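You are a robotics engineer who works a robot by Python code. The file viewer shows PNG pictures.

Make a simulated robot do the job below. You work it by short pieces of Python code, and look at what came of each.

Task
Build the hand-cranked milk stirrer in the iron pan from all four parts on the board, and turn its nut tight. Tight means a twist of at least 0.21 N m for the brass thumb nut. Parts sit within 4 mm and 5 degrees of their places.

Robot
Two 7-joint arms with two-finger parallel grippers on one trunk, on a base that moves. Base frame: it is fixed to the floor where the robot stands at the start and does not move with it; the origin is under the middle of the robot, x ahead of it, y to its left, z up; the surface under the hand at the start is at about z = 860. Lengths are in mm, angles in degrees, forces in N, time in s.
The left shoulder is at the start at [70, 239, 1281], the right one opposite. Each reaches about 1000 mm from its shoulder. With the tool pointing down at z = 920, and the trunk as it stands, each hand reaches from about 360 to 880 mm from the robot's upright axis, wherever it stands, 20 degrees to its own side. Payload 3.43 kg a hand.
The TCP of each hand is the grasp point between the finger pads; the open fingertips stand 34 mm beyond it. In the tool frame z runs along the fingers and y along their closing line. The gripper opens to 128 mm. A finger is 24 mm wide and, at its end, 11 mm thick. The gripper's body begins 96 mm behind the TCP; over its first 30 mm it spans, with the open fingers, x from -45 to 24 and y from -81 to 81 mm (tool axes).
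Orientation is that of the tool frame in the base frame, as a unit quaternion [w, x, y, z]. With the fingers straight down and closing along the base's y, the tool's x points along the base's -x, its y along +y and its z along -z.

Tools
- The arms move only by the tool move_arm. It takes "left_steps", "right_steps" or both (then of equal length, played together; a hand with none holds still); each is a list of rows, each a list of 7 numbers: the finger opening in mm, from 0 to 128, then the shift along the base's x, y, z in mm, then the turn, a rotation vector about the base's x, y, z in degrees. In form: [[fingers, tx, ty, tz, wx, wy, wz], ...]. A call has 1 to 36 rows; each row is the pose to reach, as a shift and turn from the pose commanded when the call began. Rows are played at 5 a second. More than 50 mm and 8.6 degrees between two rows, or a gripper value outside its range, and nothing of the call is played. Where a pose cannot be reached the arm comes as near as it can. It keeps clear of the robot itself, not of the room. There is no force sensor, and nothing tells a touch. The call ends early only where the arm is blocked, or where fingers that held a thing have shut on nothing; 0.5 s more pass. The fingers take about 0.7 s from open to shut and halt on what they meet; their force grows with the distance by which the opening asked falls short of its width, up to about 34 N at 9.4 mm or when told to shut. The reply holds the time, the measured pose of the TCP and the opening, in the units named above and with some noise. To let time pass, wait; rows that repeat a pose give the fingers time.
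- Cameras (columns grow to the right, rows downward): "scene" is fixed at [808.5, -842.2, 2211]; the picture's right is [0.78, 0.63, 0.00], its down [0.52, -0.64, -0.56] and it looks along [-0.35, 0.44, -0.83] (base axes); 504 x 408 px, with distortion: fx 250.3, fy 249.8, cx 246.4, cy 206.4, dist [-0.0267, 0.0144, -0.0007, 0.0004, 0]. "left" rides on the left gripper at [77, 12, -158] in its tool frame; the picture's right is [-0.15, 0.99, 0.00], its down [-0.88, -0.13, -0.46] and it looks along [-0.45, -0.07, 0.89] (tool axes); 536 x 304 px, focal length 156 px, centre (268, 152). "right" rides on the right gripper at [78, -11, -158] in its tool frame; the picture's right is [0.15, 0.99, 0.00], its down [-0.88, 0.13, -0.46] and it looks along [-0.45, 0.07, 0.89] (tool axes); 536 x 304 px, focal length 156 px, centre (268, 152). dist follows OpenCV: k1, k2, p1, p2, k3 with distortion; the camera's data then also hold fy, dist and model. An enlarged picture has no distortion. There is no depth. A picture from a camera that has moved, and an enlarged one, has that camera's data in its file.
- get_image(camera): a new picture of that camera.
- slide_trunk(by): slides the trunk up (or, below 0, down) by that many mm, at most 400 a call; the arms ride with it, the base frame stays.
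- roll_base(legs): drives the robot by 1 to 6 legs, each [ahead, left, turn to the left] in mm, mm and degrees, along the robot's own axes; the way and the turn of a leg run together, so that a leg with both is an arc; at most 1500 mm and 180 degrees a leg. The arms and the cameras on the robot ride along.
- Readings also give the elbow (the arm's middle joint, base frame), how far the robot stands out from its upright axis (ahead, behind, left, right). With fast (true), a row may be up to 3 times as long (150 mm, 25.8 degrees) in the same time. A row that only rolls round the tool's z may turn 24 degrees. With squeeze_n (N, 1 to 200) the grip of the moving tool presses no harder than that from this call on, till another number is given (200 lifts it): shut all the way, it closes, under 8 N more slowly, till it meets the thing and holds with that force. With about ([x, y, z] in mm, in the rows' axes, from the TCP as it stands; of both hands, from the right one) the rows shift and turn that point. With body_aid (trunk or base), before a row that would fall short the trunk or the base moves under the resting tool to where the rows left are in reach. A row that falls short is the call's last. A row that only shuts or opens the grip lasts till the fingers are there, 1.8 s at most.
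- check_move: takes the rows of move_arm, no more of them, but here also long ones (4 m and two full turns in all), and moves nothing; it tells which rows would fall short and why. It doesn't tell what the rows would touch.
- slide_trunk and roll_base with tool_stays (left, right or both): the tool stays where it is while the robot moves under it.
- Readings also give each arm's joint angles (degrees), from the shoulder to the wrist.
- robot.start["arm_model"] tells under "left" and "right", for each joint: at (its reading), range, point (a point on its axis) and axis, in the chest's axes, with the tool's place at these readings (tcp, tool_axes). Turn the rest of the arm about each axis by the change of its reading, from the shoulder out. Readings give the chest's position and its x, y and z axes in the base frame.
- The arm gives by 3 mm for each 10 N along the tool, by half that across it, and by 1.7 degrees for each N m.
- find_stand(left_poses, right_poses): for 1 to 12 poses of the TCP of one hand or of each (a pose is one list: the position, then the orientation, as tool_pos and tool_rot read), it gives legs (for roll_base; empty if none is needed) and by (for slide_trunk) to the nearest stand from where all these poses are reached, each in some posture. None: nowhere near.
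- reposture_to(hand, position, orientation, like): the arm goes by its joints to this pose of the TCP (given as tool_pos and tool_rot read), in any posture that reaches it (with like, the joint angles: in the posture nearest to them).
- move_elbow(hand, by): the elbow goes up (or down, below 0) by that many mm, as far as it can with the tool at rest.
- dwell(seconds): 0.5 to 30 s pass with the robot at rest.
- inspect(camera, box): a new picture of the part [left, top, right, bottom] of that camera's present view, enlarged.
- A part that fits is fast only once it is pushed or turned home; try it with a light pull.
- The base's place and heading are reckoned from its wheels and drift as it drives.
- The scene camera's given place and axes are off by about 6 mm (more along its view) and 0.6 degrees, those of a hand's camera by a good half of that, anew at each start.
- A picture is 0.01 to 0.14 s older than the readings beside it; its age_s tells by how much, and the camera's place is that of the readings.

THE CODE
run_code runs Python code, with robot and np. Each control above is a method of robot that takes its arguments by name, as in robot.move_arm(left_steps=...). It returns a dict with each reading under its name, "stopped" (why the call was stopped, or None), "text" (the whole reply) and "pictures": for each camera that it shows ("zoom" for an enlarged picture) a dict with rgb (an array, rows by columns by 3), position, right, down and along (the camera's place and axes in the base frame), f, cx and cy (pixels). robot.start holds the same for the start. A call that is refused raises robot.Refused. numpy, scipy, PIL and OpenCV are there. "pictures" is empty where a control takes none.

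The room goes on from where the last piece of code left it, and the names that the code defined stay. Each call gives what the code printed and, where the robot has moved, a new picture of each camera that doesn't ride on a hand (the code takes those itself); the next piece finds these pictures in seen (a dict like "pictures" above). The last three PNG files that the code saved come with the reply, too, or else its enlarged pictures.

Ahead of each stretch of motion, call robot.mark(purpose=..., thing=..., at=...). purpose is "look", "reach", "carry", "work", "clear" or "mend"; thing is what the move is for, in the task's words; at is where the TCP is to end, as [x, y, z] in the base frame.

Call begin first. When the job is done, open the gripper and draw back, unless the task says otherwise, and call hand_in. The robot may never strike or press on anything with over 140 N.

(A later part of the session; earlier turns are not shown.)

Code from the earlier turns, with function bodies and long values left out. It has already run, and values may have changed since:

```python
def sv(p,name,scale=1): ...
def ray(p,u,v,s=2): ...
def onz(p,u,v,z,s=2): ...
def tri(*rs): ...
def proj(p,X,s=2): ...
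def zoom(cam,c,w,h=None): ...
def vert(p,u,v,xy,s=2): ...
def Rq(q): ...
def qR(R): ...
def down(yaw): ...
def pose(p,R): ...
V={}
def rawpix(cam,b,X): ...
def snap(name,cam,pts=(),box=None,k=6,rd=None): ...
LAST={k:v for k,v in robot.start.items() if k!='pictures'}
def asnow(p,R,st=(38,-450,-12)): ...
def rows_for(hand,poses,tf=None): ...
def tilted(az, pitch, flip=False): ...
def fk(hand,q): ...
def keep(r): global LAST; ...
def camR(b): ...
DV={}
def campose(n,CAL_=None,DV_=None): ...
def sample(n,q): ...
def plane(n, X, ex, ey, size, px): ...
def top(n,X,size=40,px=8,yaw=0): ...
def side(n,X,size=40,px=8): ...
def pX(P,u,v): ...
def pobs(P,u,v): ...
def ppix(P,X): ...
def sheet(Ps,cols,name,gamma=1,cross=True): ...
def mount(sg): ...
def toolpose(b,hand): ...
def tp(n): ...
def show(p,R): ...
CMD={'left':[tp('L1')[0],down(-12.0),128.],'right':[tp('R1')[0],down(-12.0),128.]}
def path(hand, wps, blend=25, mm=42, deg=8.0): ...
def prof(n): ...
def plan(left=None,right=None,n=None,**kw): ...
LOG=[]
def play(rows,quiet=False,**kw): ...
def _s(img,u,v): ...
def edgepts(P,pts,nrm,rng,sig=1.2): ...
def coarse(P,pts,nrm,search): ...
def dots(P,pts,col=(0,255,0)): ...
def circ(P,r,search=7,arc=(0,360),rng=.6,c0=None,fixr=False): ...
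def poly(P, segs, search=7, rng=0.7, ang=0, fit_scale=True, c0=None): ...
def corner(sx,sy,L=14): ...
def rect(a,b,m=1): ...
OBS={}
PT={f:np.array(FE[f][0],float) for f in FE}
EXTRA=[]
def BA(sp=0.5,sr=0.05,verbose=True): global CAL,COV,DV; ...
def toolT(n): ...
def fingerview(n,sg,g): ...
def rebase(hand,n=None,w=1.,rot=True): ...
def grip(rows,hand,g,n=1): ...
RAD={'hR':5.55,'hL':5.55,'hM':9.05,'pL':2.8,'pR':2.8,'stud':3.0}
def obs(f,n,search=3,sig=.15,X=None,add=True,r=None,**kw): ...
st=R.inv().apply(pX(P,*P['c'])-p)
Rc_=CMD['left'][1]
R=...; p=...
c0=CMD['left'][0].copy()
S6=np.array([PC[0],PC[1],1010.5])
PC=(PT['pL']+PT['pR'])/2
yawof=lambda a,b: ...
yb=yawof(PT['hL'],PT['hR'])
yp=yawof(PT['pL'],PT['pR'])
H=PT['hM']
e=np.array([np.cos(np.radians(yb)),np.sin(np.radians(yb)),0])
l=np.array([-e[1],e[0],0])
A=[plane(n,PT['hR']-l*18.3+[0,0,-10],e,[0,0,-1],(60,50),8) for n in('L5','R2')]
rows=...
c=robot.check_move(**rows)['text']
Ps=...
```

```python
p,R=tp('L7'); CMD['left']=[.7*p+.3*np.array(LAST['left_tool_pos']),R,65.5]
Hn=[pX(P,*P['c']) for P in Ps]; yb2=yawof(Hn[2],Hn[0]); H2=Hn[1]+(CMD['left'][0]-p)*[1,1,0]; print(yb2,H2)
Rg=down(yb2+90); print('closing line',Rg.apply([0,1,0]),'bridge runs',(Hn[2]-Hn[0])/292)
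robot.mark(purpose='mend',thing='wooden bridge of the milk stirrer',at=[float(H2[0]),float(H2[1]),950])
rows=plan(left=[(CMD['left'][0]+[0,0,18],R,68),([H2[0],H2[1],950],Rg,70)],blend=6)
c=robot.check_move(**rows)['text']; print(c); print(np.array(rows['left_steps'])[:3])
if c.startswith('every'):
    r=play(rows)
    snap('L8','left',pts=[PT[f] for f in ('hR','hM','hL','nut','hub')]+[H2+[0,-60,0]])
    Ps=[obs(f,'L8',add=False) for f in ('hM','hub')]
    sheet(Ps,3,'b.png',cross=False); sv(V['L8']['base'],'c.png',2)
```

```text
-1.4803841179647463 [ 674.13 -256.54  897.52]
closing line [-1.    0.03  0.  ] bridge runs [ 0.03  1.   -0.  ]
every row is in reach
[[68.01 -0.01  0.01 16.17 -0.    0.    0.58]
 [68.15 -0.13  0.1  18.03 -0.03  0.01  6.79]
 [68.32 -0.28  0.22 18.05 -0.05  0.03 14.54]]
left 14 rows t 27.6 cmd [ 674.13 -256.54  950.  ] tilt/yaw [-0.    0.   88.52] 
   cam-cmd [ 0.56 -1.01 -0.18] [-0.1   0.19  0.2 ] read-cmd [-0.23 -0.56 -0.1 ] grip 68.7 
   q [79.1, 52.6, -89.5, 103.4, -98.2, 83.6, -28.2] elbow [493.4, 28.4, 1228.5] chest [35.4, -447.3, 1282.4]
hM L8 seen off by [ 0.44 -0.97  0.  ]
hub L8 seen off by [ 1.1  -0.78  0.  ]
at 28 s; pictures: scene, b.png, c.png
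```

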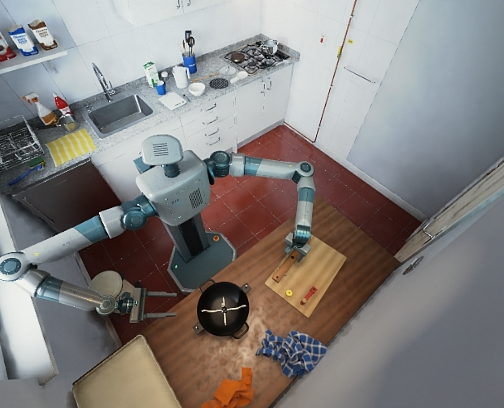

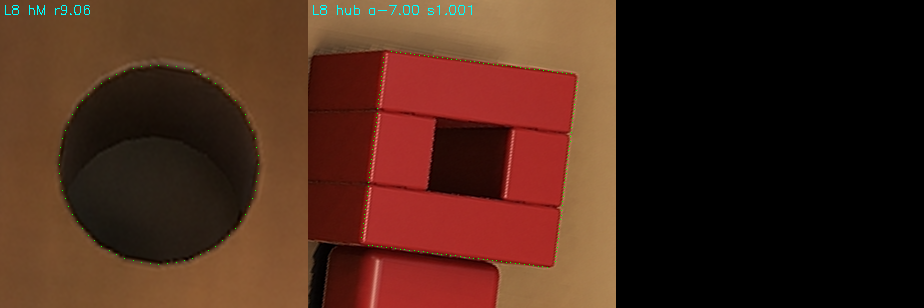

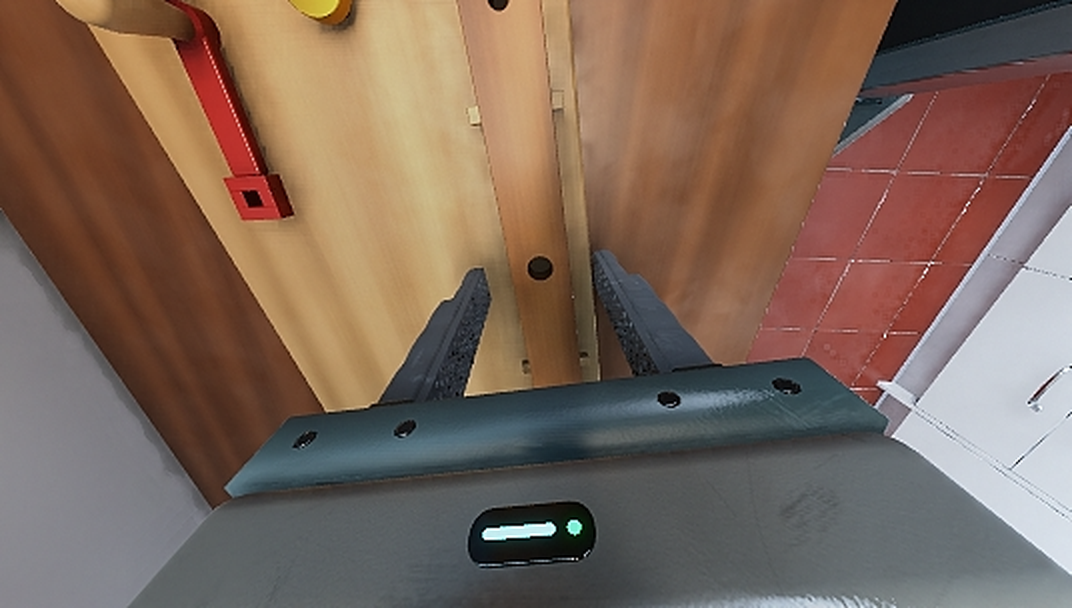

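```python
rebase('left','L8',.8); H3=pX(Ps[0],*Ps[0]['c'])
robot.mark(purpose='reach',thing='wooden bridge of the milk stirrer',at=[float(H3[0]),float(H3[1]),911])
r=play(grip(plan(left=[([H3[0],H3[1],911],Rg,58)],mm=18),'left',0))
snap('L9','left',pts=[H3,PT['hub'],H3+[0,-50,0],H3+[0,-90,0],H3+[0,-120,0],H3+[0,50,0]]); snap('S9','scene',pts=[PT['hR'],PT['hub'],PT['pL'],PT['pR'],PT['st']])
def tooltop(n,c,size,px):
    p,R=toolT(n); return plane(n,p+R.apply(c),R.apply([1,0,0]),R.apply([0,1,0]),size,px)
def bridge_in_tool(n,z):
    P=tooltop(n,[0,0,z],30,12); c,rr=circ(P,9.05,search=3); p,R=toolT(n); h=R.inv().apply(pX(P,*c)-p)
    Q=tooltop(n,[0,0,z],(270,56),5); c2,a,s=poly(Q,[((22,y),(120,y)) for y in(-20.7,20.7)],search=2,rng=1)
    print(n,'hole in tool',h,'r',rr,'edges: angle',a,'scale',s,'y off',(c2[1]-Q['H']/2)/5); return P,Q,h,a
zb=toolT('L9')[0][2]-897.5; P,Q,hb,ab=bridge_in_tool('L9',zb)
sheet([P,obs('hub','L9',add=False)],2,'a.png'); sheet([Q],1,'b.png')
```

```text
left 6 rows t 30.1 cmd [ 674.81 -256.63  911.  ] tilt/yaw [-0.    0.   88.52] 
   cam-cmd [-1.   -0.64 -0.88] [ 0.08 -0.05  0.09] read-cmd [-0.51  0.73  0.5 ] grip 41.4 
   q [75.6, 52.0, -90.5, 102.0, -101.4, 80.2, -28.4] elbow [495.6, 28.2, 1209.8] chest [35.4, -447.3, 1282.4]
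L9 hole in tool [-0.42 -0.21 12.62] r 9.024120592691423 edges: angle -0.053613762880935445 scale 1.0000034933749542 y off 0.29776402858652773
hub L9 seen off by [ 0.46 -1.22  0.  ]
at 30 s; pictures: scene, a.png, b.png
```

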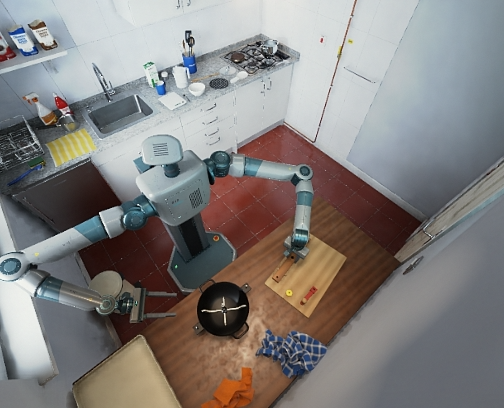

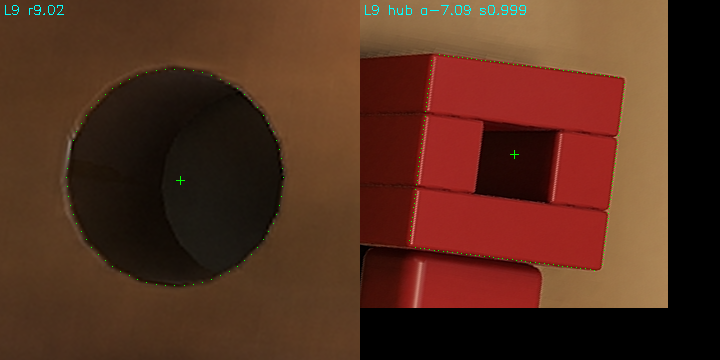

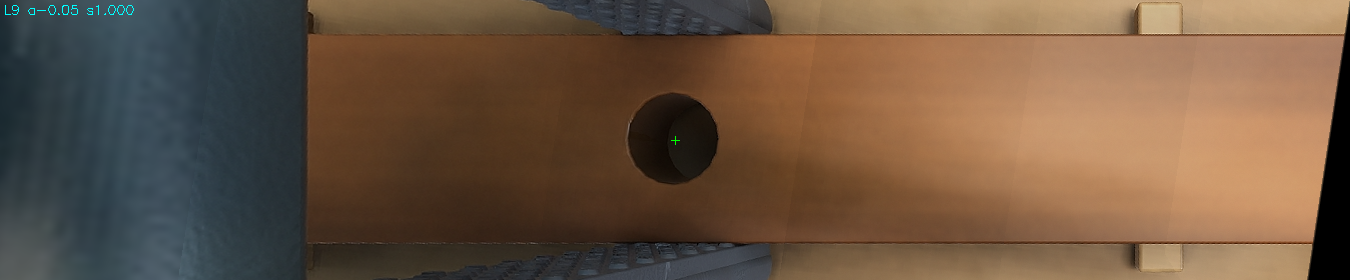

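```python
Rp=down(yp+90); ST=PT['st'].copy(); T=np.array([PC[0],PC[1]+.7,0])-Rp.apply(hb)*[1,1,0]; print(T)
off=np.array([-.5,-.8,-.5]); CMD['left'][0]=CMD['left'][0]+off
robot.mark(purpose='carry',thing='wooden bridge of the milk stirrer',at=[float(T[0]),float(T[1]),986])
rows=plan(left=[([H3[0],H3[1],1020],Rg,0),([655,-345,1082],down(86),0),([T[0],T[1],1082],Rp,0),([T[0],T[1],1052],Rp,0)],blend=14)
last=rows['left_steps'][-1]
for dz in (-4,-9,-14,-18,-19): a=list(last); a[3]+=dz; rows['left_steps'].append(a)
c=robot.check_move(**rows)['text']; print(c); print((np.array(rows['left_steps'])[:,1:4]+CMD['left'][0]))
if c.startswith('every'):
    r=play(rows)
    snap('L10','left',box=[130,0,400,190]); snap('R10','right',pts=[PT['pL'],PT['pL']+[0,0,30],ST,[540,-780,1020]]); snap('S10','scene',pts=[PT['pL'],PT['pR']])
    P,Q,hb,ab=bridge_in_tool('L10',zb)
    sheet([P,top('S10',PT['pR']+[0,0,34],60,6),top('R10',PT['pL']+[0,0,34],60,6),top('L10',ST,30,12)],4,'a.png'); sv(V['L10']['base'],'b.png',2); sv(V['R10']['base'],'c.png',2)
```

```text
[ 555.03 -703.06    0.  ]
every row is in reach
[[ 674.38 -257.31  926.8 ]
 [ 674.53 -257.08  959.4 ]
 [ 674.62 -257.2  1000.14]
 [ 670.35 -276.51 1033.71]
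 [ 663.02 -309.21 1056.88]
 [ 655.2  -343.13 1077.87]
 [ 644.66 -382.04 1081.99]
 [ 633.7  -421.29 1082.  ]
 [ 622.74 -460.53 1082.  ]
 [ 611.79 -499.78 1082.  ]
 [ 600.83 -539.03 1082.  ]
 [ 589.87 -578.28 1082.  ]
 [ 578.92 -617.52 1082.  ]
 [ 567.96 -656.77 1082.  ]
 [ 558.14 -691.92 1079.91]
 [ 555.16 -702.61 1061.5 ]
 [ 555.03 -703.06 1052.  ]
 [ 555.03 -703.06 1048.  ]
 [ 555.03 -703.06 1043.  ]
 [ 555.03 -703.06 1038.  ]
 [ 555.03 -703.06 1034.  ]
 [ 555.03 -703.06 1033.  ]]
left 22 rows t 34.8 cmd [ 555.03 -703.06 1033.  ] tilt/yaw [-0.    0.   78.19] 
   cam-cmd [0.68 0.03 0.23] [ 0.12 -0.18 -0.11] read-cmd [ 1.07  1.46 -0.6 ] grip 41.4 
   q [88.6, -1.7, -89.7, 83.3, -91.8, 89.9, -5.0] elbow [562.9, -362.6, 1269.2] chest [35.6, -451.3, 1281.6]
L10 hole in tool [-0.53 -0.18 12.62] r 9.035967999602152 edges: angle -0.2559130255847605 scale 1.0062671220014998 y off -0.35900068764502746
at 35 s; pictures: scene, a.png, b.png, c.png
```

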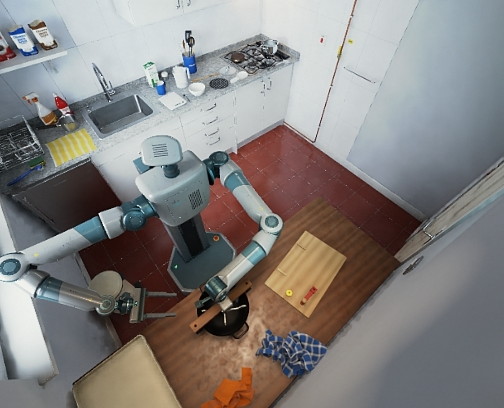

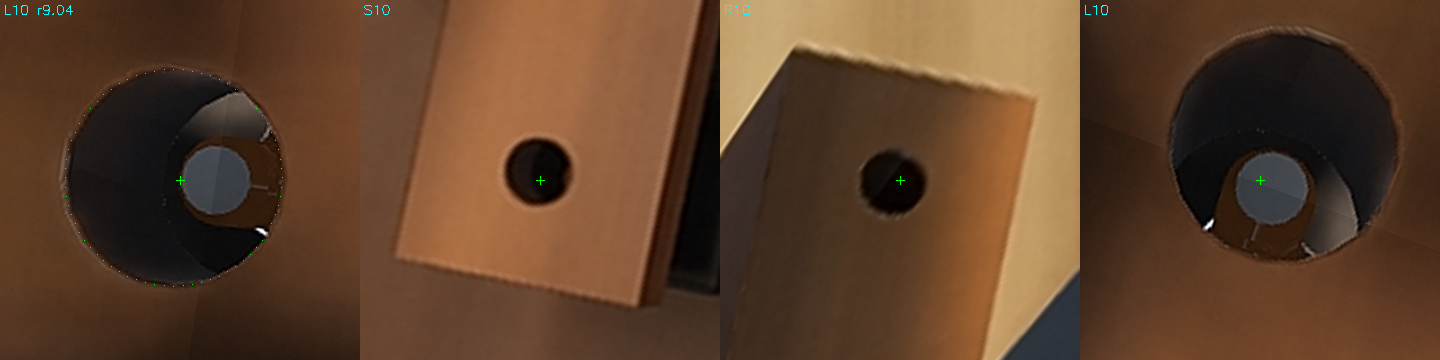

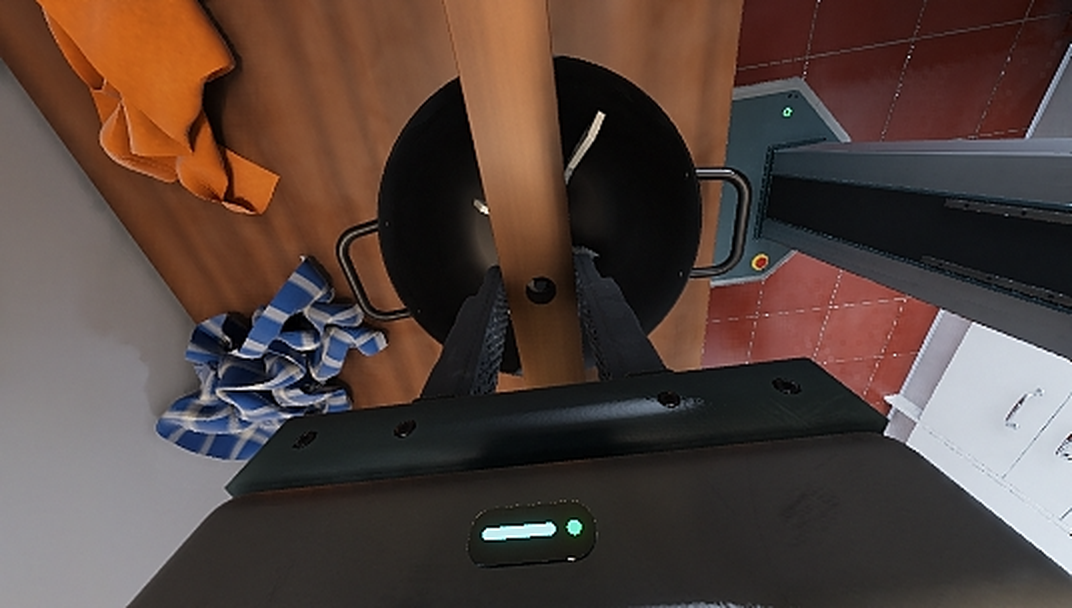

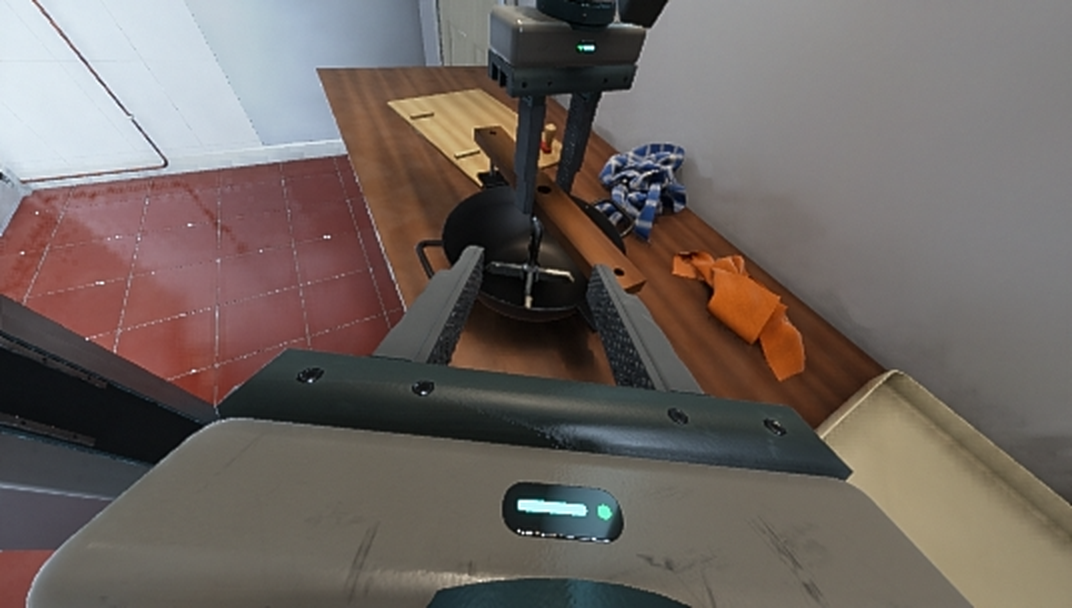

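```python
p,R=toolT('L10'); bM=p+R.apply(hb); bR=p+R.apply(hb+[146,0,0]); bL=p+R.apply(hb-[146,0,0])
snap('R10','right',pts=[bR,bM,bL]); RAD.update(bM=9.05,bR=5.55,bL=5.55)
Ps=[obs('st','L10'),obs('bM','L10',X=bM),obs('bM','R10'),obs('bR','R10',X=bR),obs('bL','R10',X=bL),obs('bR','S10'),obs('bL','S10',add=False),obs('pL','R10',add=False)]
sheet(Ps,4,'a.png',cross=False)
```

```text
st L10 seen off by [ 0.98 -0.71  0.  ]
bM L10 seen off by [ 0.01 -0.05  0.  ]
bM R10 seen off by [-1.95 -0.8   0.  ]
bR R10 seen off by [-1.24 -0.53  0.  ]
bL R10 seen off by [-2.64 -1.84  0.  ]
bR S10 seen off by [-0.8   0.43  0.  ]
bL S10 seen off by [-0.57  0.37  0.  ]
pL R10 seen off by [ 3.32 -2.55  0.  ]
at 35 s; pictures: a.png
```

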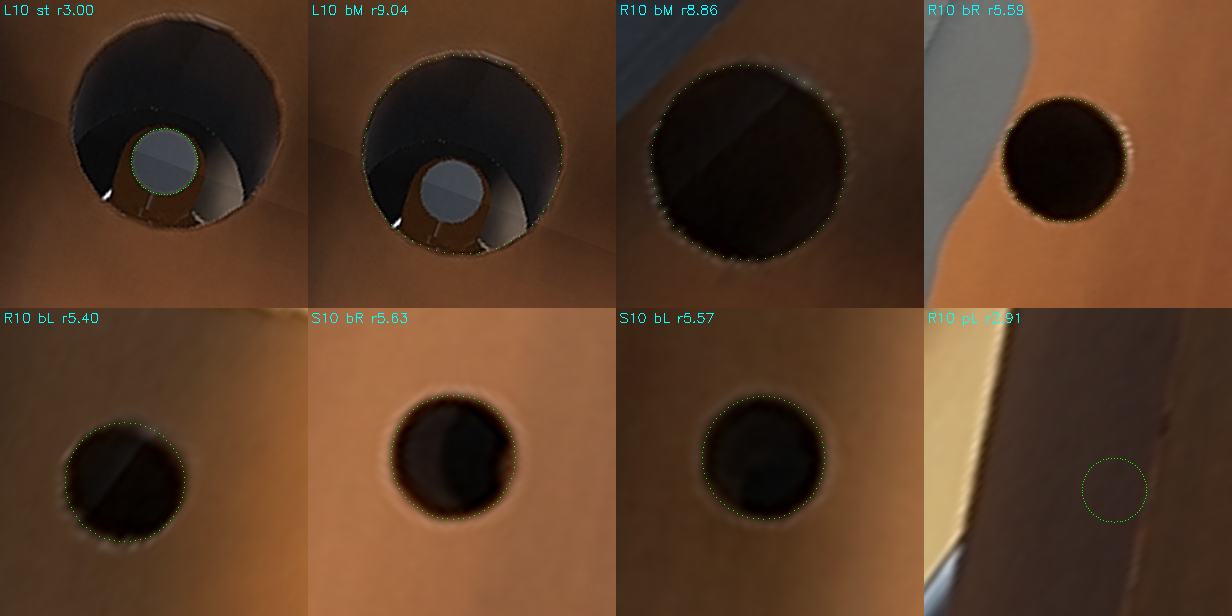

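```python
obs('bL','S10')
EXTRA.append(lambda C,D,X,cp:np.r_[(np.linalg.norm(X['bL']-X['bR'])-np.linalg.norm(X['hL']-X['hR']))/.1,(X['bL']+X['bR']-2*X['bM'])/.1,(cp['L10'][0][2]-X['bM'][2]-ZB10)/.8,(X['bL'][2]-X['bR'][2])/1.])
ZB10=campose('L10')[0][2]-bM[2]
BA(.8,.03,False); print(DV['L10'],DV['R10'])
for a,b in (('bL','pL'),('bM','st'),('bR','pR')): print(a,PT[a],PT[b],PT[b]-PT[a])
print(show(*toolT('L10')))
A=[side(n,PT[f]-[0,0,17],(40,60),8) for n,f in (('L5','pL'),('L5','pR'),('R6','pL'))]; sheet(A,3,'a.png',gamma=.7)
```

```text
bL S10 seen off by [-0.57  0.37  0.  ]
sp 0.8 sr 0.03 chi2 70.6 dof 108 nll 248.4
[-0.38  0.23 -0.05  0.    0.    0.  ] [ 0.6   0.73  0.12  0.   -0.   -0.  ]
bL [ 585.76 -559.07 1019.7 ] [ 585.56 -560.37  985.89] [ -0.21  -1.3  -33.81]
bM [ 555.62 -701.97 1019.8 ] [ 555.78 -701.71 1011.27] [ 0.15  0.26 -8.53]
bR [ 525.5  -844.88 1019.91] [ 525.82 -846.27  985.89] [  0.31  -1.39 -34.02]
[ 555.33 -702.79 1033.19] tilt/yaw [ 0.12 -0.18 78.08]
at 35 s; pictures: a.png
```

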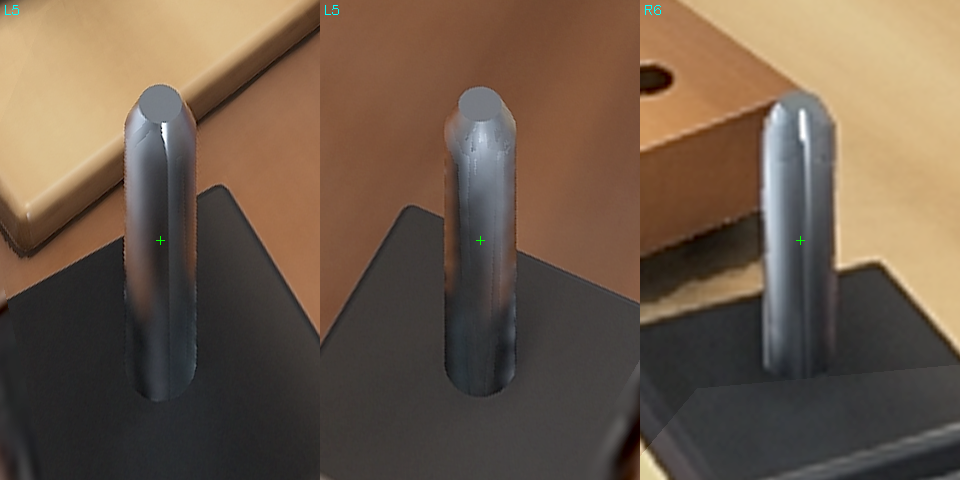

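```python
def rel(hand,ds,g=None,rv=(0,0,0)):
    return {hand+'_steps':[[float(CMD[hand][2] if g is None else g)]+[float(x) for x in d[:3]]+[float(x) for x in (d[3:] if len(d)>3 else rv)] for d in ds]}
r=play(rel('left',[(.1,-.6,z) for z in (-4,-9,-13,-16,-19,-22,-25,-28)],rv=(0,.15,.1)))
dz=LOG[-1][4][0][2]-CMD['left'][0][2]
if not r['stopped'] and dz<2.5:
    r=play(rel('left',[(0,0,z) for z in (-5,-11,-16,-20,-22,-23.5)]))
p,R=LOG[-1][4]; bM=p+R.apply(hb); bR=p+R.apply(hb+[146,0,0]); bL=p+R.apply(hb-[146,0,0]); print(bM)
snap('L11','left',pts=[ST,bM]); snap('R11','right',pts=[PT['pL'],bL,ST,bM]); snap('S11','scene',pts=[PT['pL'],PT['pR']])
sheet([top('L11',bM,50,8),top('S11',bR,50,8),top('S11',bL,50,8),side('R11',bL,70,5.7)],4,'a.png',gamma=.7)
```

```text
left 8 rows t 36.8 cmd [ 555.13 -703.66 1005.  ] tilt/yaw [-0.    0.15 78.29] 
   cam-cmd [-0.84  0.15  0.1 ] [ 0.02 -0.3  -0.25] read-cmd [-0.63 -0.04 -0.7 ] grip 41.4 
   q [86.4, -1.9, -91.3, 82.8, -93.7, 88.2, -5.1] elbow [557.0, -361.5, 1254.8] chest [35.6, -451.3, 1281.6]
left 6 rows t 38.3 cmd [ 555.13 -703.66  981.5 ] tilt/yaw [-0.    0.15 78.29] 
   cam-cmd [0.95 1.96 5.45] [ 0.1  -0.41 -0.25] read-cmd [0.17 1.66 4.6 ] grip 41.4 
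   q [85.0, -2.0, -92.4, 82.2, -95.0, 87.0, -5.4] elbow [559.7, -364.0, 1242.4] chest [35.0, -450.5, 1281.0]
[ 556.43 -701.2   974.33]
at 38 s; pictures: scene, a.png
```

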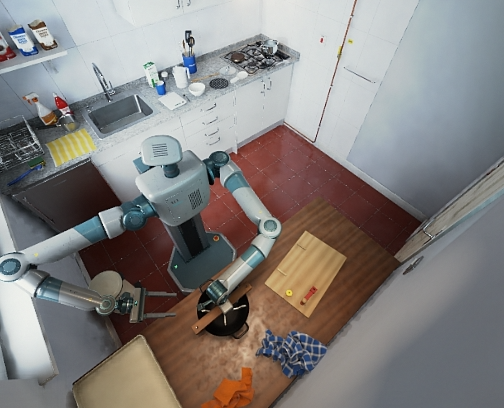

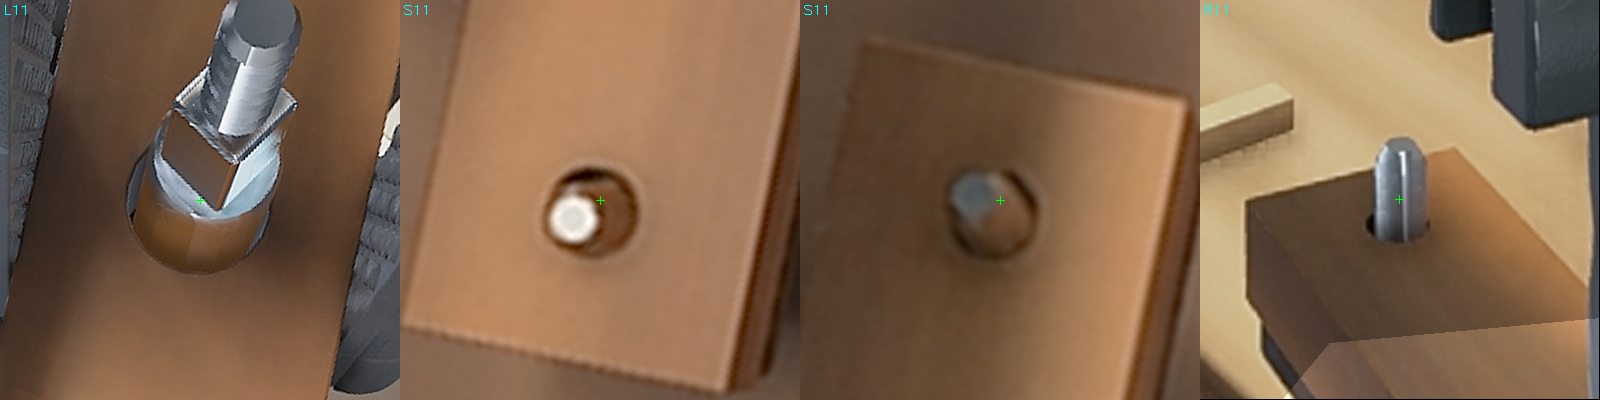

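```python
c0=CMD['left'][0].copy()
robot.mark(purpose='clear',thing='wooden bridge of the milk stirrer',at=[555,-703,1075])
CMD['left'][2]=60
rows=plan(left=[([c0[0],c0[1],1075],CMD['left'][1],60)],mm=35)
rows['left_steps']=[[50,0,0,2.5,0,0,0],[60,0,0,4,0,0,0]]+rows['left_steps']
r=play(rows)
B0=np.array([PC[0],PC[1],971.5])
snap('L12','left',pts=[ST,B0,PT['pR']]+[[PC[0]+a,PC[1]+b,900] for a in(-55,55) for b in (-55,55)]); snap('R12','right',pts=[PT['pL'],ST,B0,PT['nut'],[848,-427,910],PT['hub']]); snap('S12','scene',pts=[PT['pL'],PT['pR'],PT['hub'],PT['nut']])
RAD.update(st2=3.0,cM=9.05)
Ps=[obs('st2','L12',X=ST),obs('st2','R12'),obs('pR','L12',add=False),obs('pR','S12',add=False),obs('hub','S12',add=False),obs('nut','S12',add=False),obs('cM','L12',X=B0,arc=(170,370),add=False),obs('pL','R12',add=False)]
sheet(Ps,4,'a.png',cross=False); sheet([side('R12',[ST[0],ST[1],990],60,9),side('R12',PT['pL']-[0,0,15],60,9),side('R2',[848,-427,910],100,5.4)],3,'b.png',gamma=.8)
```

```text
left 7 rows t 40.5 cmd [ 555.13 -703.66 1075.  ] tilt/yaw [-0.    0.15 78.29] 
   cam-cmd [ 0.1   0.3  -0.26] [ 0.05 -0.3  -0.14] read-cmd [-0.93  0.36 -0.4 ] grip 59.7 
   q [91.8, -1.9, -87.4, 83.0, -88.8, 92.6, -5.1] elbow [562.6, -361.6, 1296.9] chest [35.5, -450.9, 1280.8]
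st2 L12 seen off by [ 0.74 -0.72  0.  ]
st2 R12 seen off by [-1.27 -1.9   0.  ]
pR L12 seen off by [ 0.46 -0.45  0.  ]
pR S12 seen off by [-0.19 -0.12  0.  ]
hub S12 seen off by [-0.03  0.    0.  ]
nut S12 seen off by [0.03 0.03 0.  ]
cM L12 seen off by [0.29 0.5  0.  ]
pL R12 seen off by [-0.39 -0.68  0.  ]
at 41 s; pictures: scene, a.png, b.png
```

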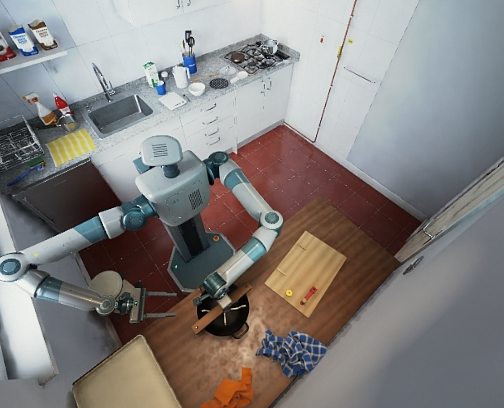

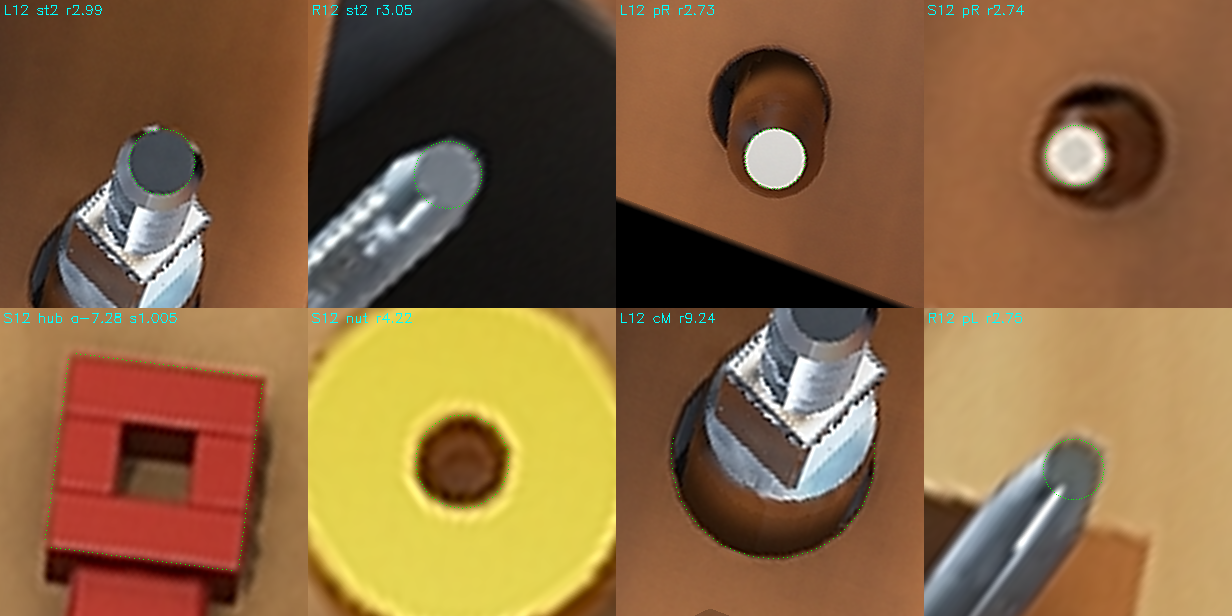

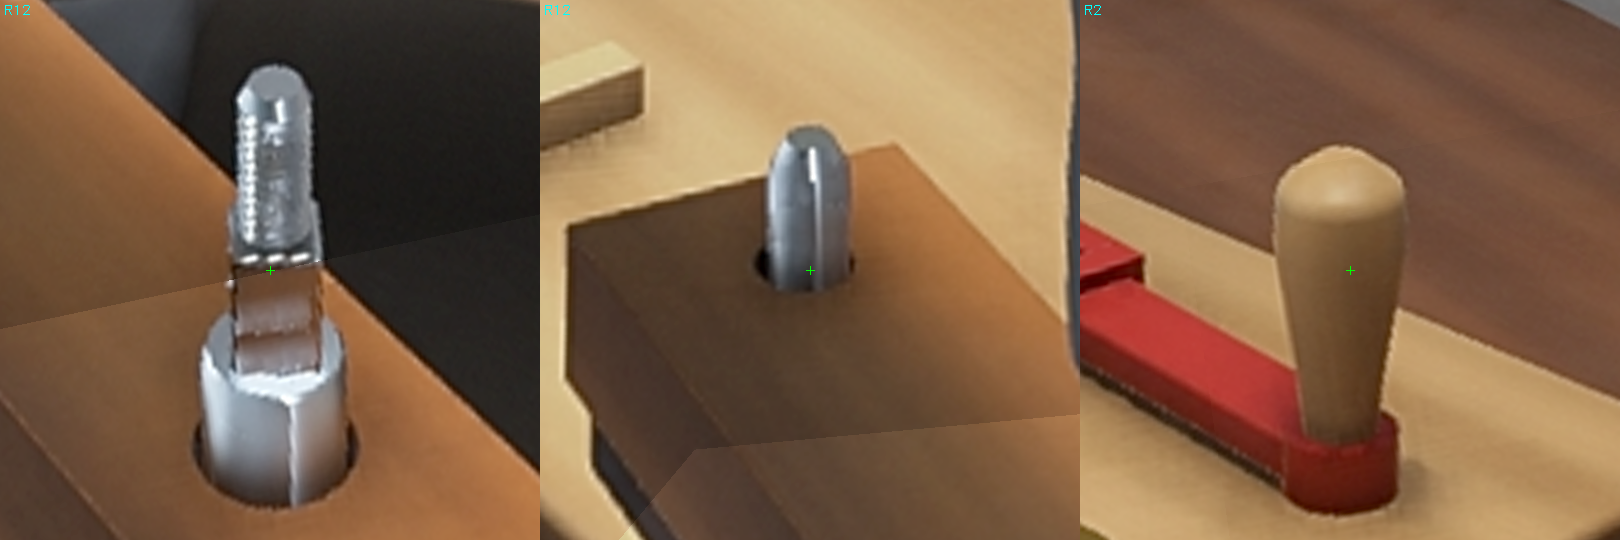

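```python
OBS['pR','L12']=(pobs(Ps[2],*Ps[2]['c']),.2); OBS['pL','R12']=(pobs(Ps[7],*Ps[7]['c']),.2)
BA(.8,.03,False); ST=PT['st2'].copy(); print(ST,DV['L12'],DV['R12'],PT['hub'],PT['nut'])
Psq=top('L12',ST-[0,0,16.6],24,20); sheet([Psq,top('L12',[ST[0],ST[1],885],200,2.4)],2,'a.png',gamma=.8)
Hc=PT['hub'].copy(); Rk=down(82.9); arm=np.array([np.cos(np.radians(-97.1)),np.sin(np.radians(-97.1)),0]); print('closing . arm',Rk.apply([0,1,0])@arm)
rebase('left','L12',.7)
robot.mark(purpose='reach',thing='crank of the milk stirrer',at=[float(Hc[0]),float(Hc[1]),905])
rows=plan(left=[([700,-520,1075],down(80),56),([Hc[0],Hc[1],1015],Rk,54),([Hc[0],Hc[1],935],Rk,52)],blend=16)
c=robot.check_move(**rows)['text']; print(c); print((np.array(rows['left_steps'])[:,1:4]+CMD['left'][0]))
if c.startswith('every') and abs(Rk.apply([0,1,0])@arm)<.02:
    r=play(rows)
    snap('L13','left',pts=[Hc,PT['nut'],Hc+arm*50]); 
    sheet([obs('hub','L13'),obs('nut','L13')],2,'b.png'); sv(V['L13']['base'],'c.png',2)
```

```text
sp 0.8 sr 0.03 chi2 71.3 dof 113 nll 262.1
[ 555.87 -701.82 1010.73] [-0.25  0.2  -0.24  0.    0.   -0.  ] [ 0.05  0.2   0.19  0.   -0.   -0.  ] [ 858.38 -334.2   883.37] [ 765.72 -428.73  886.48]
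closing . arm -1.3774998733369525e-16
every row is in reach
[[ 564.98 -690.73 1074.67]
 [ 584.88 -665.56 1074.72]
 [ 609.76 -634.11 1074.78]
 [ 634.63 -602.66 1074.84]
 [ 659.51 -571.2  1074.9 ]
 [ 684.39 -539.76 1074.87]
 [ 709.56 -508.87 1071.03]
 [ 734.84 -479.13 1061.8 ]
 [ 760.1  -449.49 1052.23]
 [ 785.36 -419.86 1042.66]
 [ 810.63 -390.22 1033.09]
 [ 835.88 -360.6  1023.45]
 [ 856.76 -336.1  1002.97]
 [ 858.38 -334.21  967.08]
 [ 858.38 -334.2   944.36]
 [ 858.38 -334.2   935.  ]]
left 16 rows t 44.3 cmd [ 858.38 -334.2   935.  ] tilt/yaw [-0.   0.  82.9] 
   cam-cmd [ 0.47 -0.05  0.4 ] [-0.05  0.08 -0.01] read-cmd [ 0.12 -0.7  -1.3 ] grip 53.7 
   q [80.9, 25.7, -89.0, 50.6, -94.3, 82.4, -60.0] elbow [570.8, -156.6, 1221.5] chest [37.4, -449.6, 1280.7]
hub L13 seen off by [-0.52  0.38  0.  ]
nut L13 seen off by [-1.44 -0.27  0.  ]
at 44 s; pictures: scene, a.png, b.png, c.png
```

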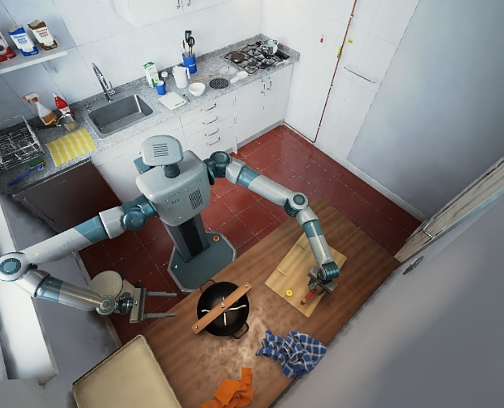

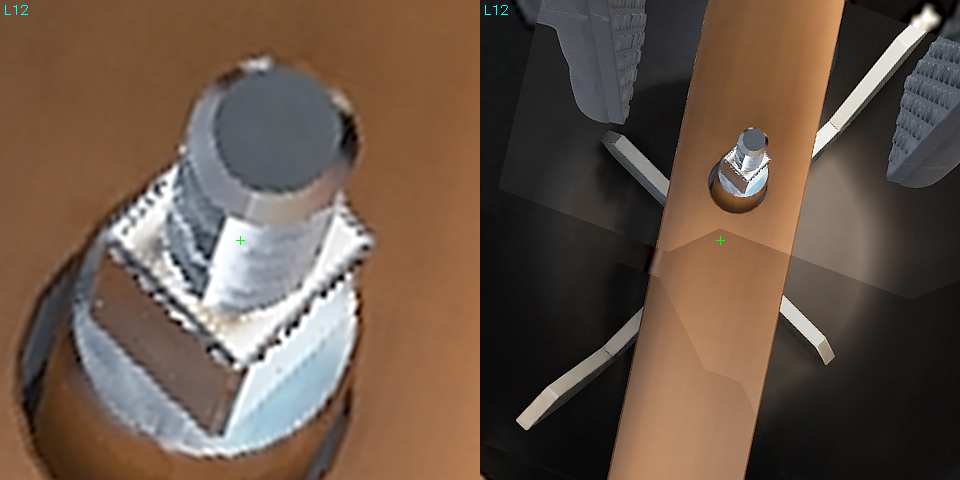

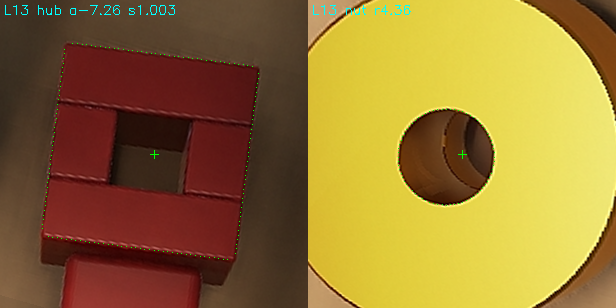

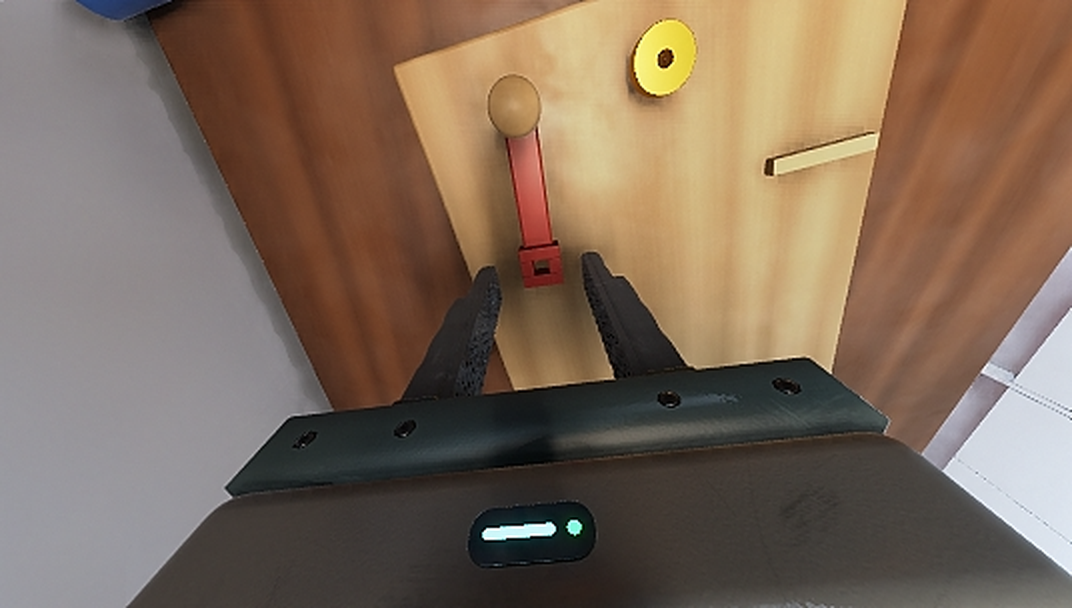

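```python
BA(.8,.03,False); Hc=PT['hub'].copy(); p,R=toolT('L13'); print(show(p,R),Hc,PT['nut'])
rebase('left','L13',.8); Rk=down(82.8)
r=play(grip(plan(left=[([Hc[0],Hc[1],Hc[2]+22],Rk,44)],mm=14),'left',0))
snap('L14','left',pts=[Hc,PT['nut'],Hc+arm*50,Hc+arm*92.6+[0,0,42]])
Pn=obs('nut','L14'); BA(.8,.03,False)
def hub_in_tool(n,z):
    P=tooltop(n,[0,0,z],40,14); c,a,s=poly(P,rect(13.9,13.9),search=3,rng=.5); p,R=toolT(n); h=R.inv().apply(pX(P,*c)-p)
    print(n,'hub in tool',h,'angle',a,'scale',s); return P,h,a
zh=toolT('L14')[0][2]-PT['hub'][2]; P,hh,ah=hub_in_tool('L14',zh)
sheet([P,tooltop('L14',[92.6,0,zh-40],40,14)],2,'a.png',gamma=.7)
```

```text
sp 0.8 sr 0.03 chi2 75.4 dof 117 nll 270.1
[ 859.28 -334.22  934.24] tilt/yaw [-0.05  0.08 82.9 ] [ 858.19 -334.42  883.55] [ 765.48 -428.95  886.71]
left 6 rows t 46.4 cmd [ 858.19 -334.42  905.55] tilt/yaw [-0.   0.  82.8] 
   cam-cmd [0.94 0.52 0.54] [-0.11  0.19  0.12] read-cmd [ 0.91  1.32 -0.85] grip 27.8 
   q [78.8, 24.8, -89.3, 48.5, -94.8, 80.3, -61.2] elbow [568.3, -161.5, 1204.1] chest [37.4, -449.7, 1280.7]
nut L14 seen off by [ 0.36 -0.63  0.  ]
sp 0.8 sr 0.03 chi2 76.0 dof 119 nll 274.4
L14 hub in tool [ 0.55 -0.16 22.65] angle -0.1613279919862574 scale 0.9906623954661956
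at 46 s; pictures: scene, a.png
```

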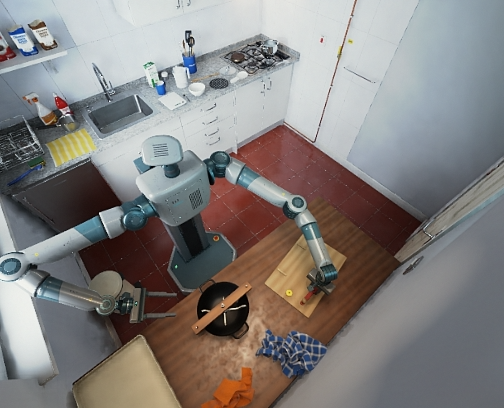

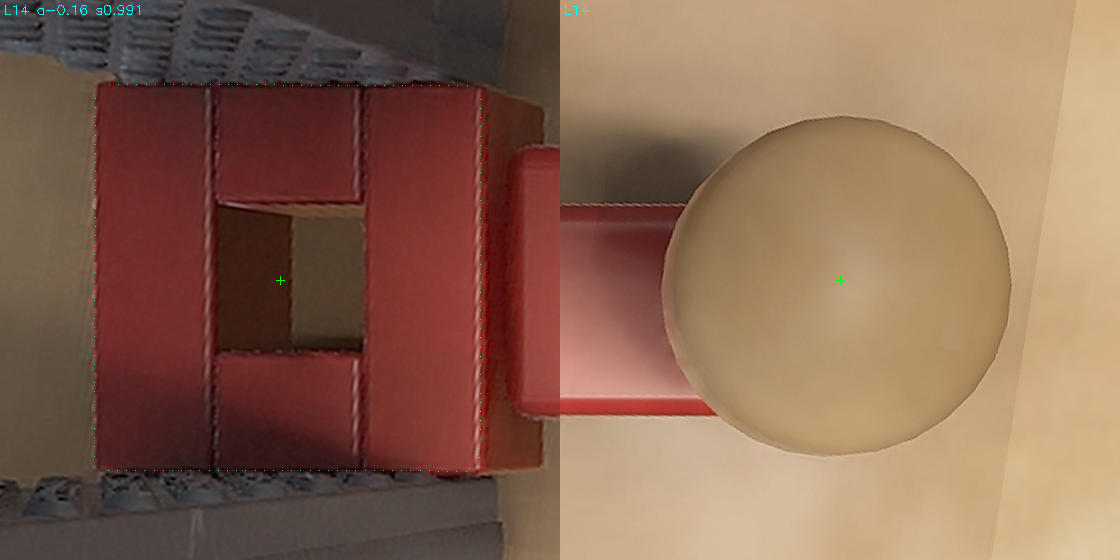

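```python
ST=PT['st2'].copy(); Rc2=down(45.2); T=ST-Rc2.apply(hh)*[1,1,0]; zhov=ST[2]+5+zh+13.8; print(T,zhov)
CMD['left'][0]=CMD['left'][0]+[-.3,0,.3]
robot.mark(purpose='carry',thing='crank of the milk stirrer',at=[float(T[0]),float(T[1]),1018])
rows=plan(left=[([Hc[0],Hc[1],1000],Rk,0),([720,-505,1080],down(64),0),([T[0],T[1],1080],Rc2,0),([T[0],T[1],zhov+2],Rc2,0)],blend=14)
a=list(rows['left_steps'][-1]); a[3]-=2; rows['left_steps'].append(a)
c=robot.check_move(**rows)['text']; print(c); print((np.array(rows['left_steps'])[:,1:4]+CMD['left'][0])[-5:])
if c.startswith('every'):
    r=play(rows)
    p,R=LOG[-1][4]; hw=p+R.apply(hh)
    snap('L15','left',pts=[hw,PT['pR'],PT['pL'],p+R.apply([92.6,0,zh-40])]); snap('R15','right',pts=[PT['pL'],hw,ST-[0,0,30]]); snap('S15','scene',pts=[ST])
    P,hh2,ah=hub_in_tool('L15',zh)
    sheet([P,tooltop('L15',[92.6,0,zh-40],40,14),side('R15',ST,100,5.6)],3,'a.png',gamma=.7); sv(V['L15']['base'],'b.png',2)
    sheet([obs('pR','L15',add=False),obs('pL','L15',add=False),top('S15',hw,60,5)],3,'c.png')
```

```text
[ 556.12 -701.44 1010.79] 1052.2371959163963
every row is in reach
[[ 588.77 -662.3  1080.  ]
 [ 565.81 -689.83 1078.78]
 [ 556.75 -700.69 1063.49]
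 [ 556.12 -701.44 1054.24]
 [ 556.12 -701.44 1052.24]]
left 18 rows t 50.4 cmd [ 556.12 -701.44 1052.24] tilt/yaw [-0.   0.  45.2] 
   cam-cmd [-1.06 -0.1  -0.29] [0.02 0.15 0.06] read-cmd [-0.92 -0.46  0.06] grip 27.8 
   q [89.7, -1.5, -88.2, 83.4, -90.5, 91.5, -37.9] elbow [559.7, -359.5, 1281.1] chest [37.4, -450.9, 1280.9]
L15 hub in tool [ 0.5  -0.11 22.65] angle 0.09864003648333365 scale 0.992458234719349
pR L15 seen off by [-0.05 -0.48  0.  ]
pL L15 seen off by [-1.59 -2.64  0.  ]
at 50 s; pictures: scene, a.png, b.png, c.png
```

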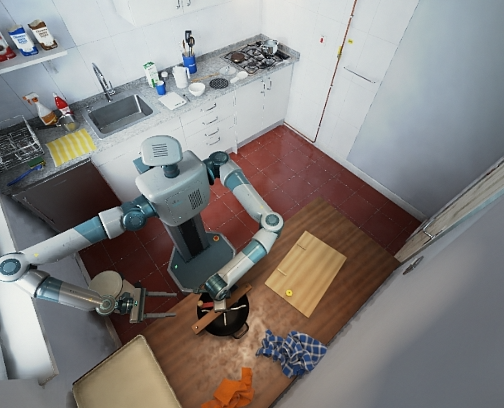

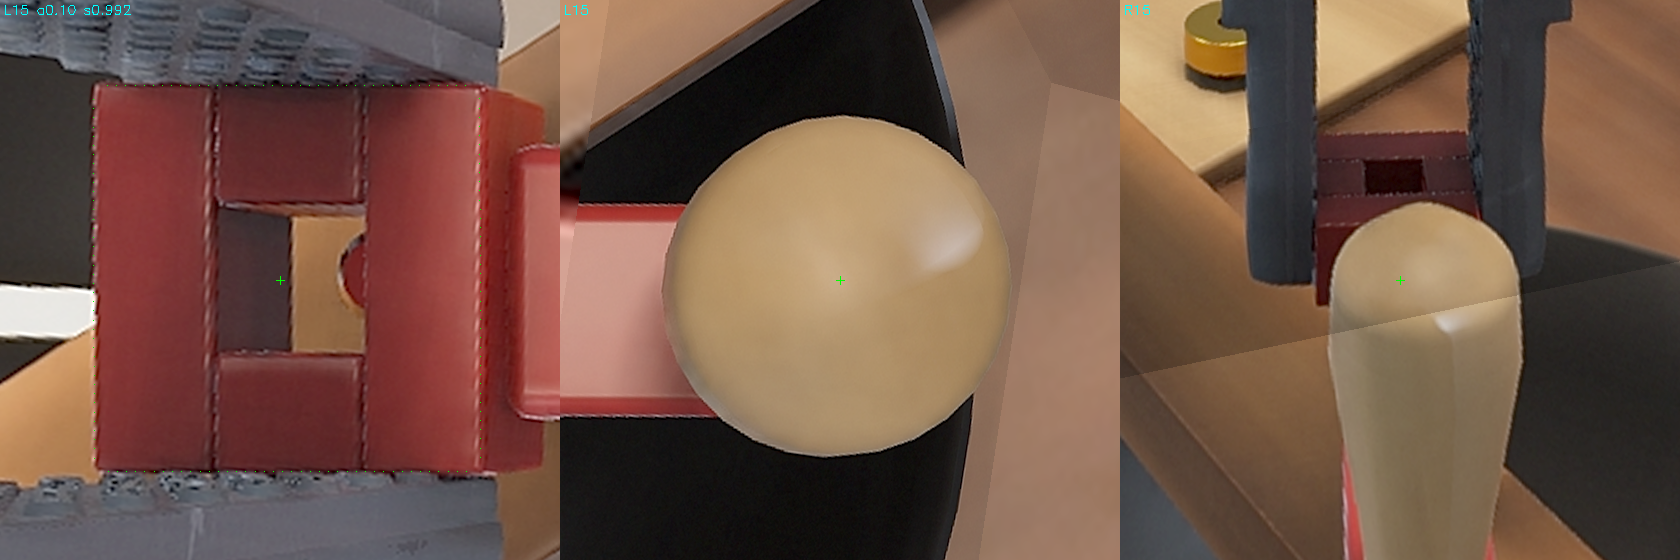

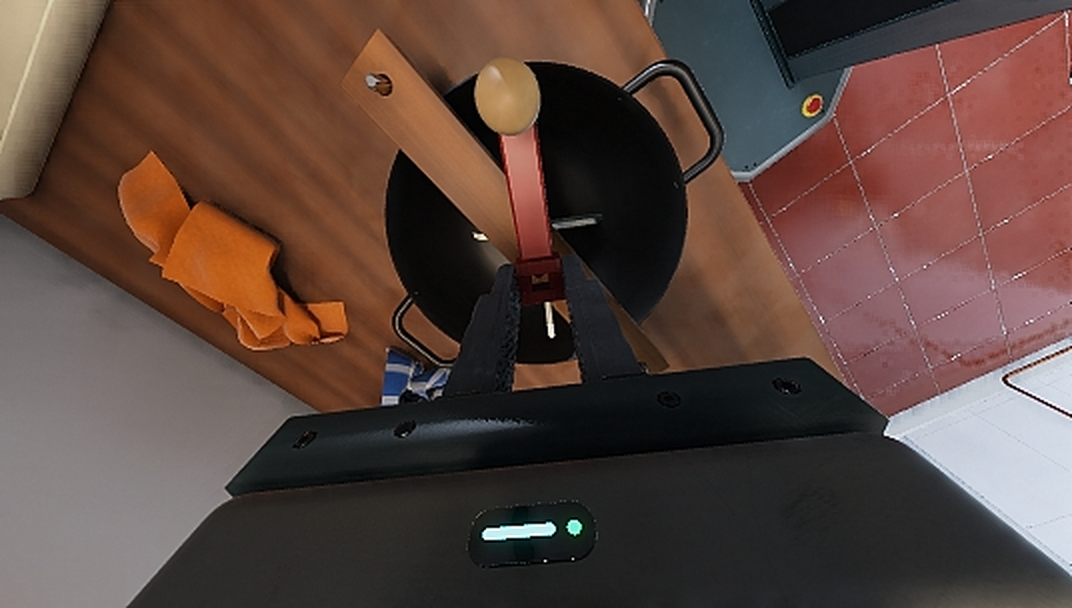

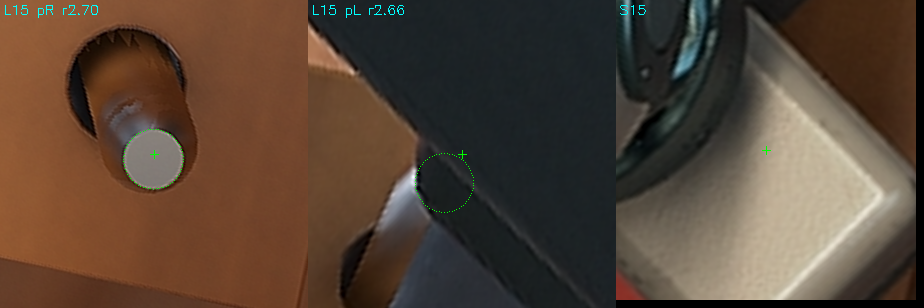

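```python
obs('pR','L15'); BA(.8,.03,False); p,R=toolT('L15'); s_t=R.inv().apply(PT['st2']-p); print('stud in tool',s_t,'hole',hh2,DV['L15'])
P=tooltop('L15',s_t,16,36); a=np.radians(np.arange(0,360,4)); dots(P,np.c_[288+108*np.cos(a),288+108*np.sin(a)])
sheet([P],1,'a.png')
```

```text
pR L15 seen off by [-0.05 -0.48  0.  ]
sp 0.8 sr 0.03 chi2 76.2 dof 121 nll 278.4
stud in tool [-0.04 -1.15 41.03] hole [ 0.5  -0.11 22.65] [ 0.06  0.34 -0.14  0.   -0.    0.  ]
at 50 s; pictures: a.png
```

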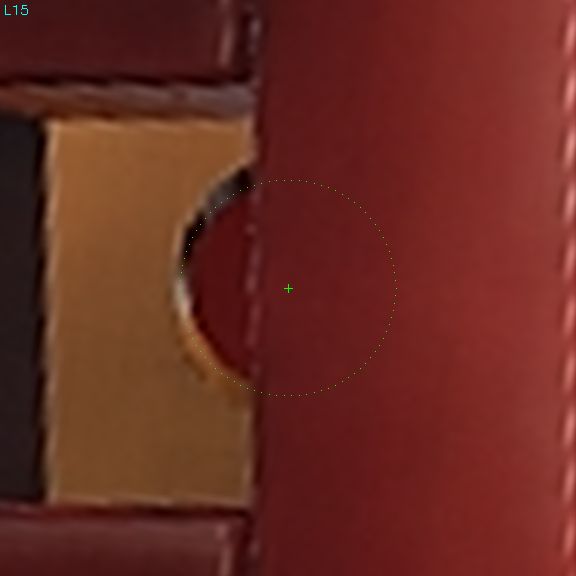

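```python
d=R.apply([-.36,-1.0,0]); print(d)
r=play(rel('left',[(d[0],d[1],z) for z in (-1,-3,-6,-10,-14,-17)]))
p,R=LOG[-1][4]; hw=p+R.apply(hh)
snap('L16','left',pts=[hw,PT['pR']]); obs('pR','L16'); BA(.8,.03,False)
p,R=toolT('L16'); s_t=R.inv().apply(PT['st2']-p); print('stud in tool',s_t,DV['L16'])
P,hh2,ah=hub_in_tool('L16',zh); Q=tooltop('L16',s_t,16,35); c,rr=circ(Q,3,search=1.5,rng=.3); print('seen',R.inv().apply(pX(Q,*c)-p),rr)
sheet([P,Q],2,'a.png',gamma=.7)
```

```text
[ 0.96 -0.45 -0.  ]
left 6 rows t 52.0 cmd [ 557.09 -701.89 1035.24] tilt/yaw [-0.   0.  45.2] 
   cam-cmd [-0.85  1.38  1.24] [0.08 0.17 0.03] read-cmd [-1.49  0.29  0.06] grip 27.8 
   q [88.5, -1.5, -89.2, 83.2, -91.7, 90.5, -38.2] elbow [559.6, -357.6, 1267.3] chest [37.4, -450.9, 1280.9]
pR L16 seen off by [-0.3   0.36  0.  ]
sp 0.8 sr 0.03 chi2 76.5 dof 123 nll 282.3
stud in tool [ 1.28 -0.48 25.81] [ 0.22 -0.23  0.14 -0.   -0.    0.  ]
L16 hub in tool [ 0.46 -0.15 22.65] angle 0.060207400079803304 scale 0.9936514732802137
seen [ 0.47 -0.13 25.81] 3.0139259970899386
at 52 s; pictures: scene, a.png
```

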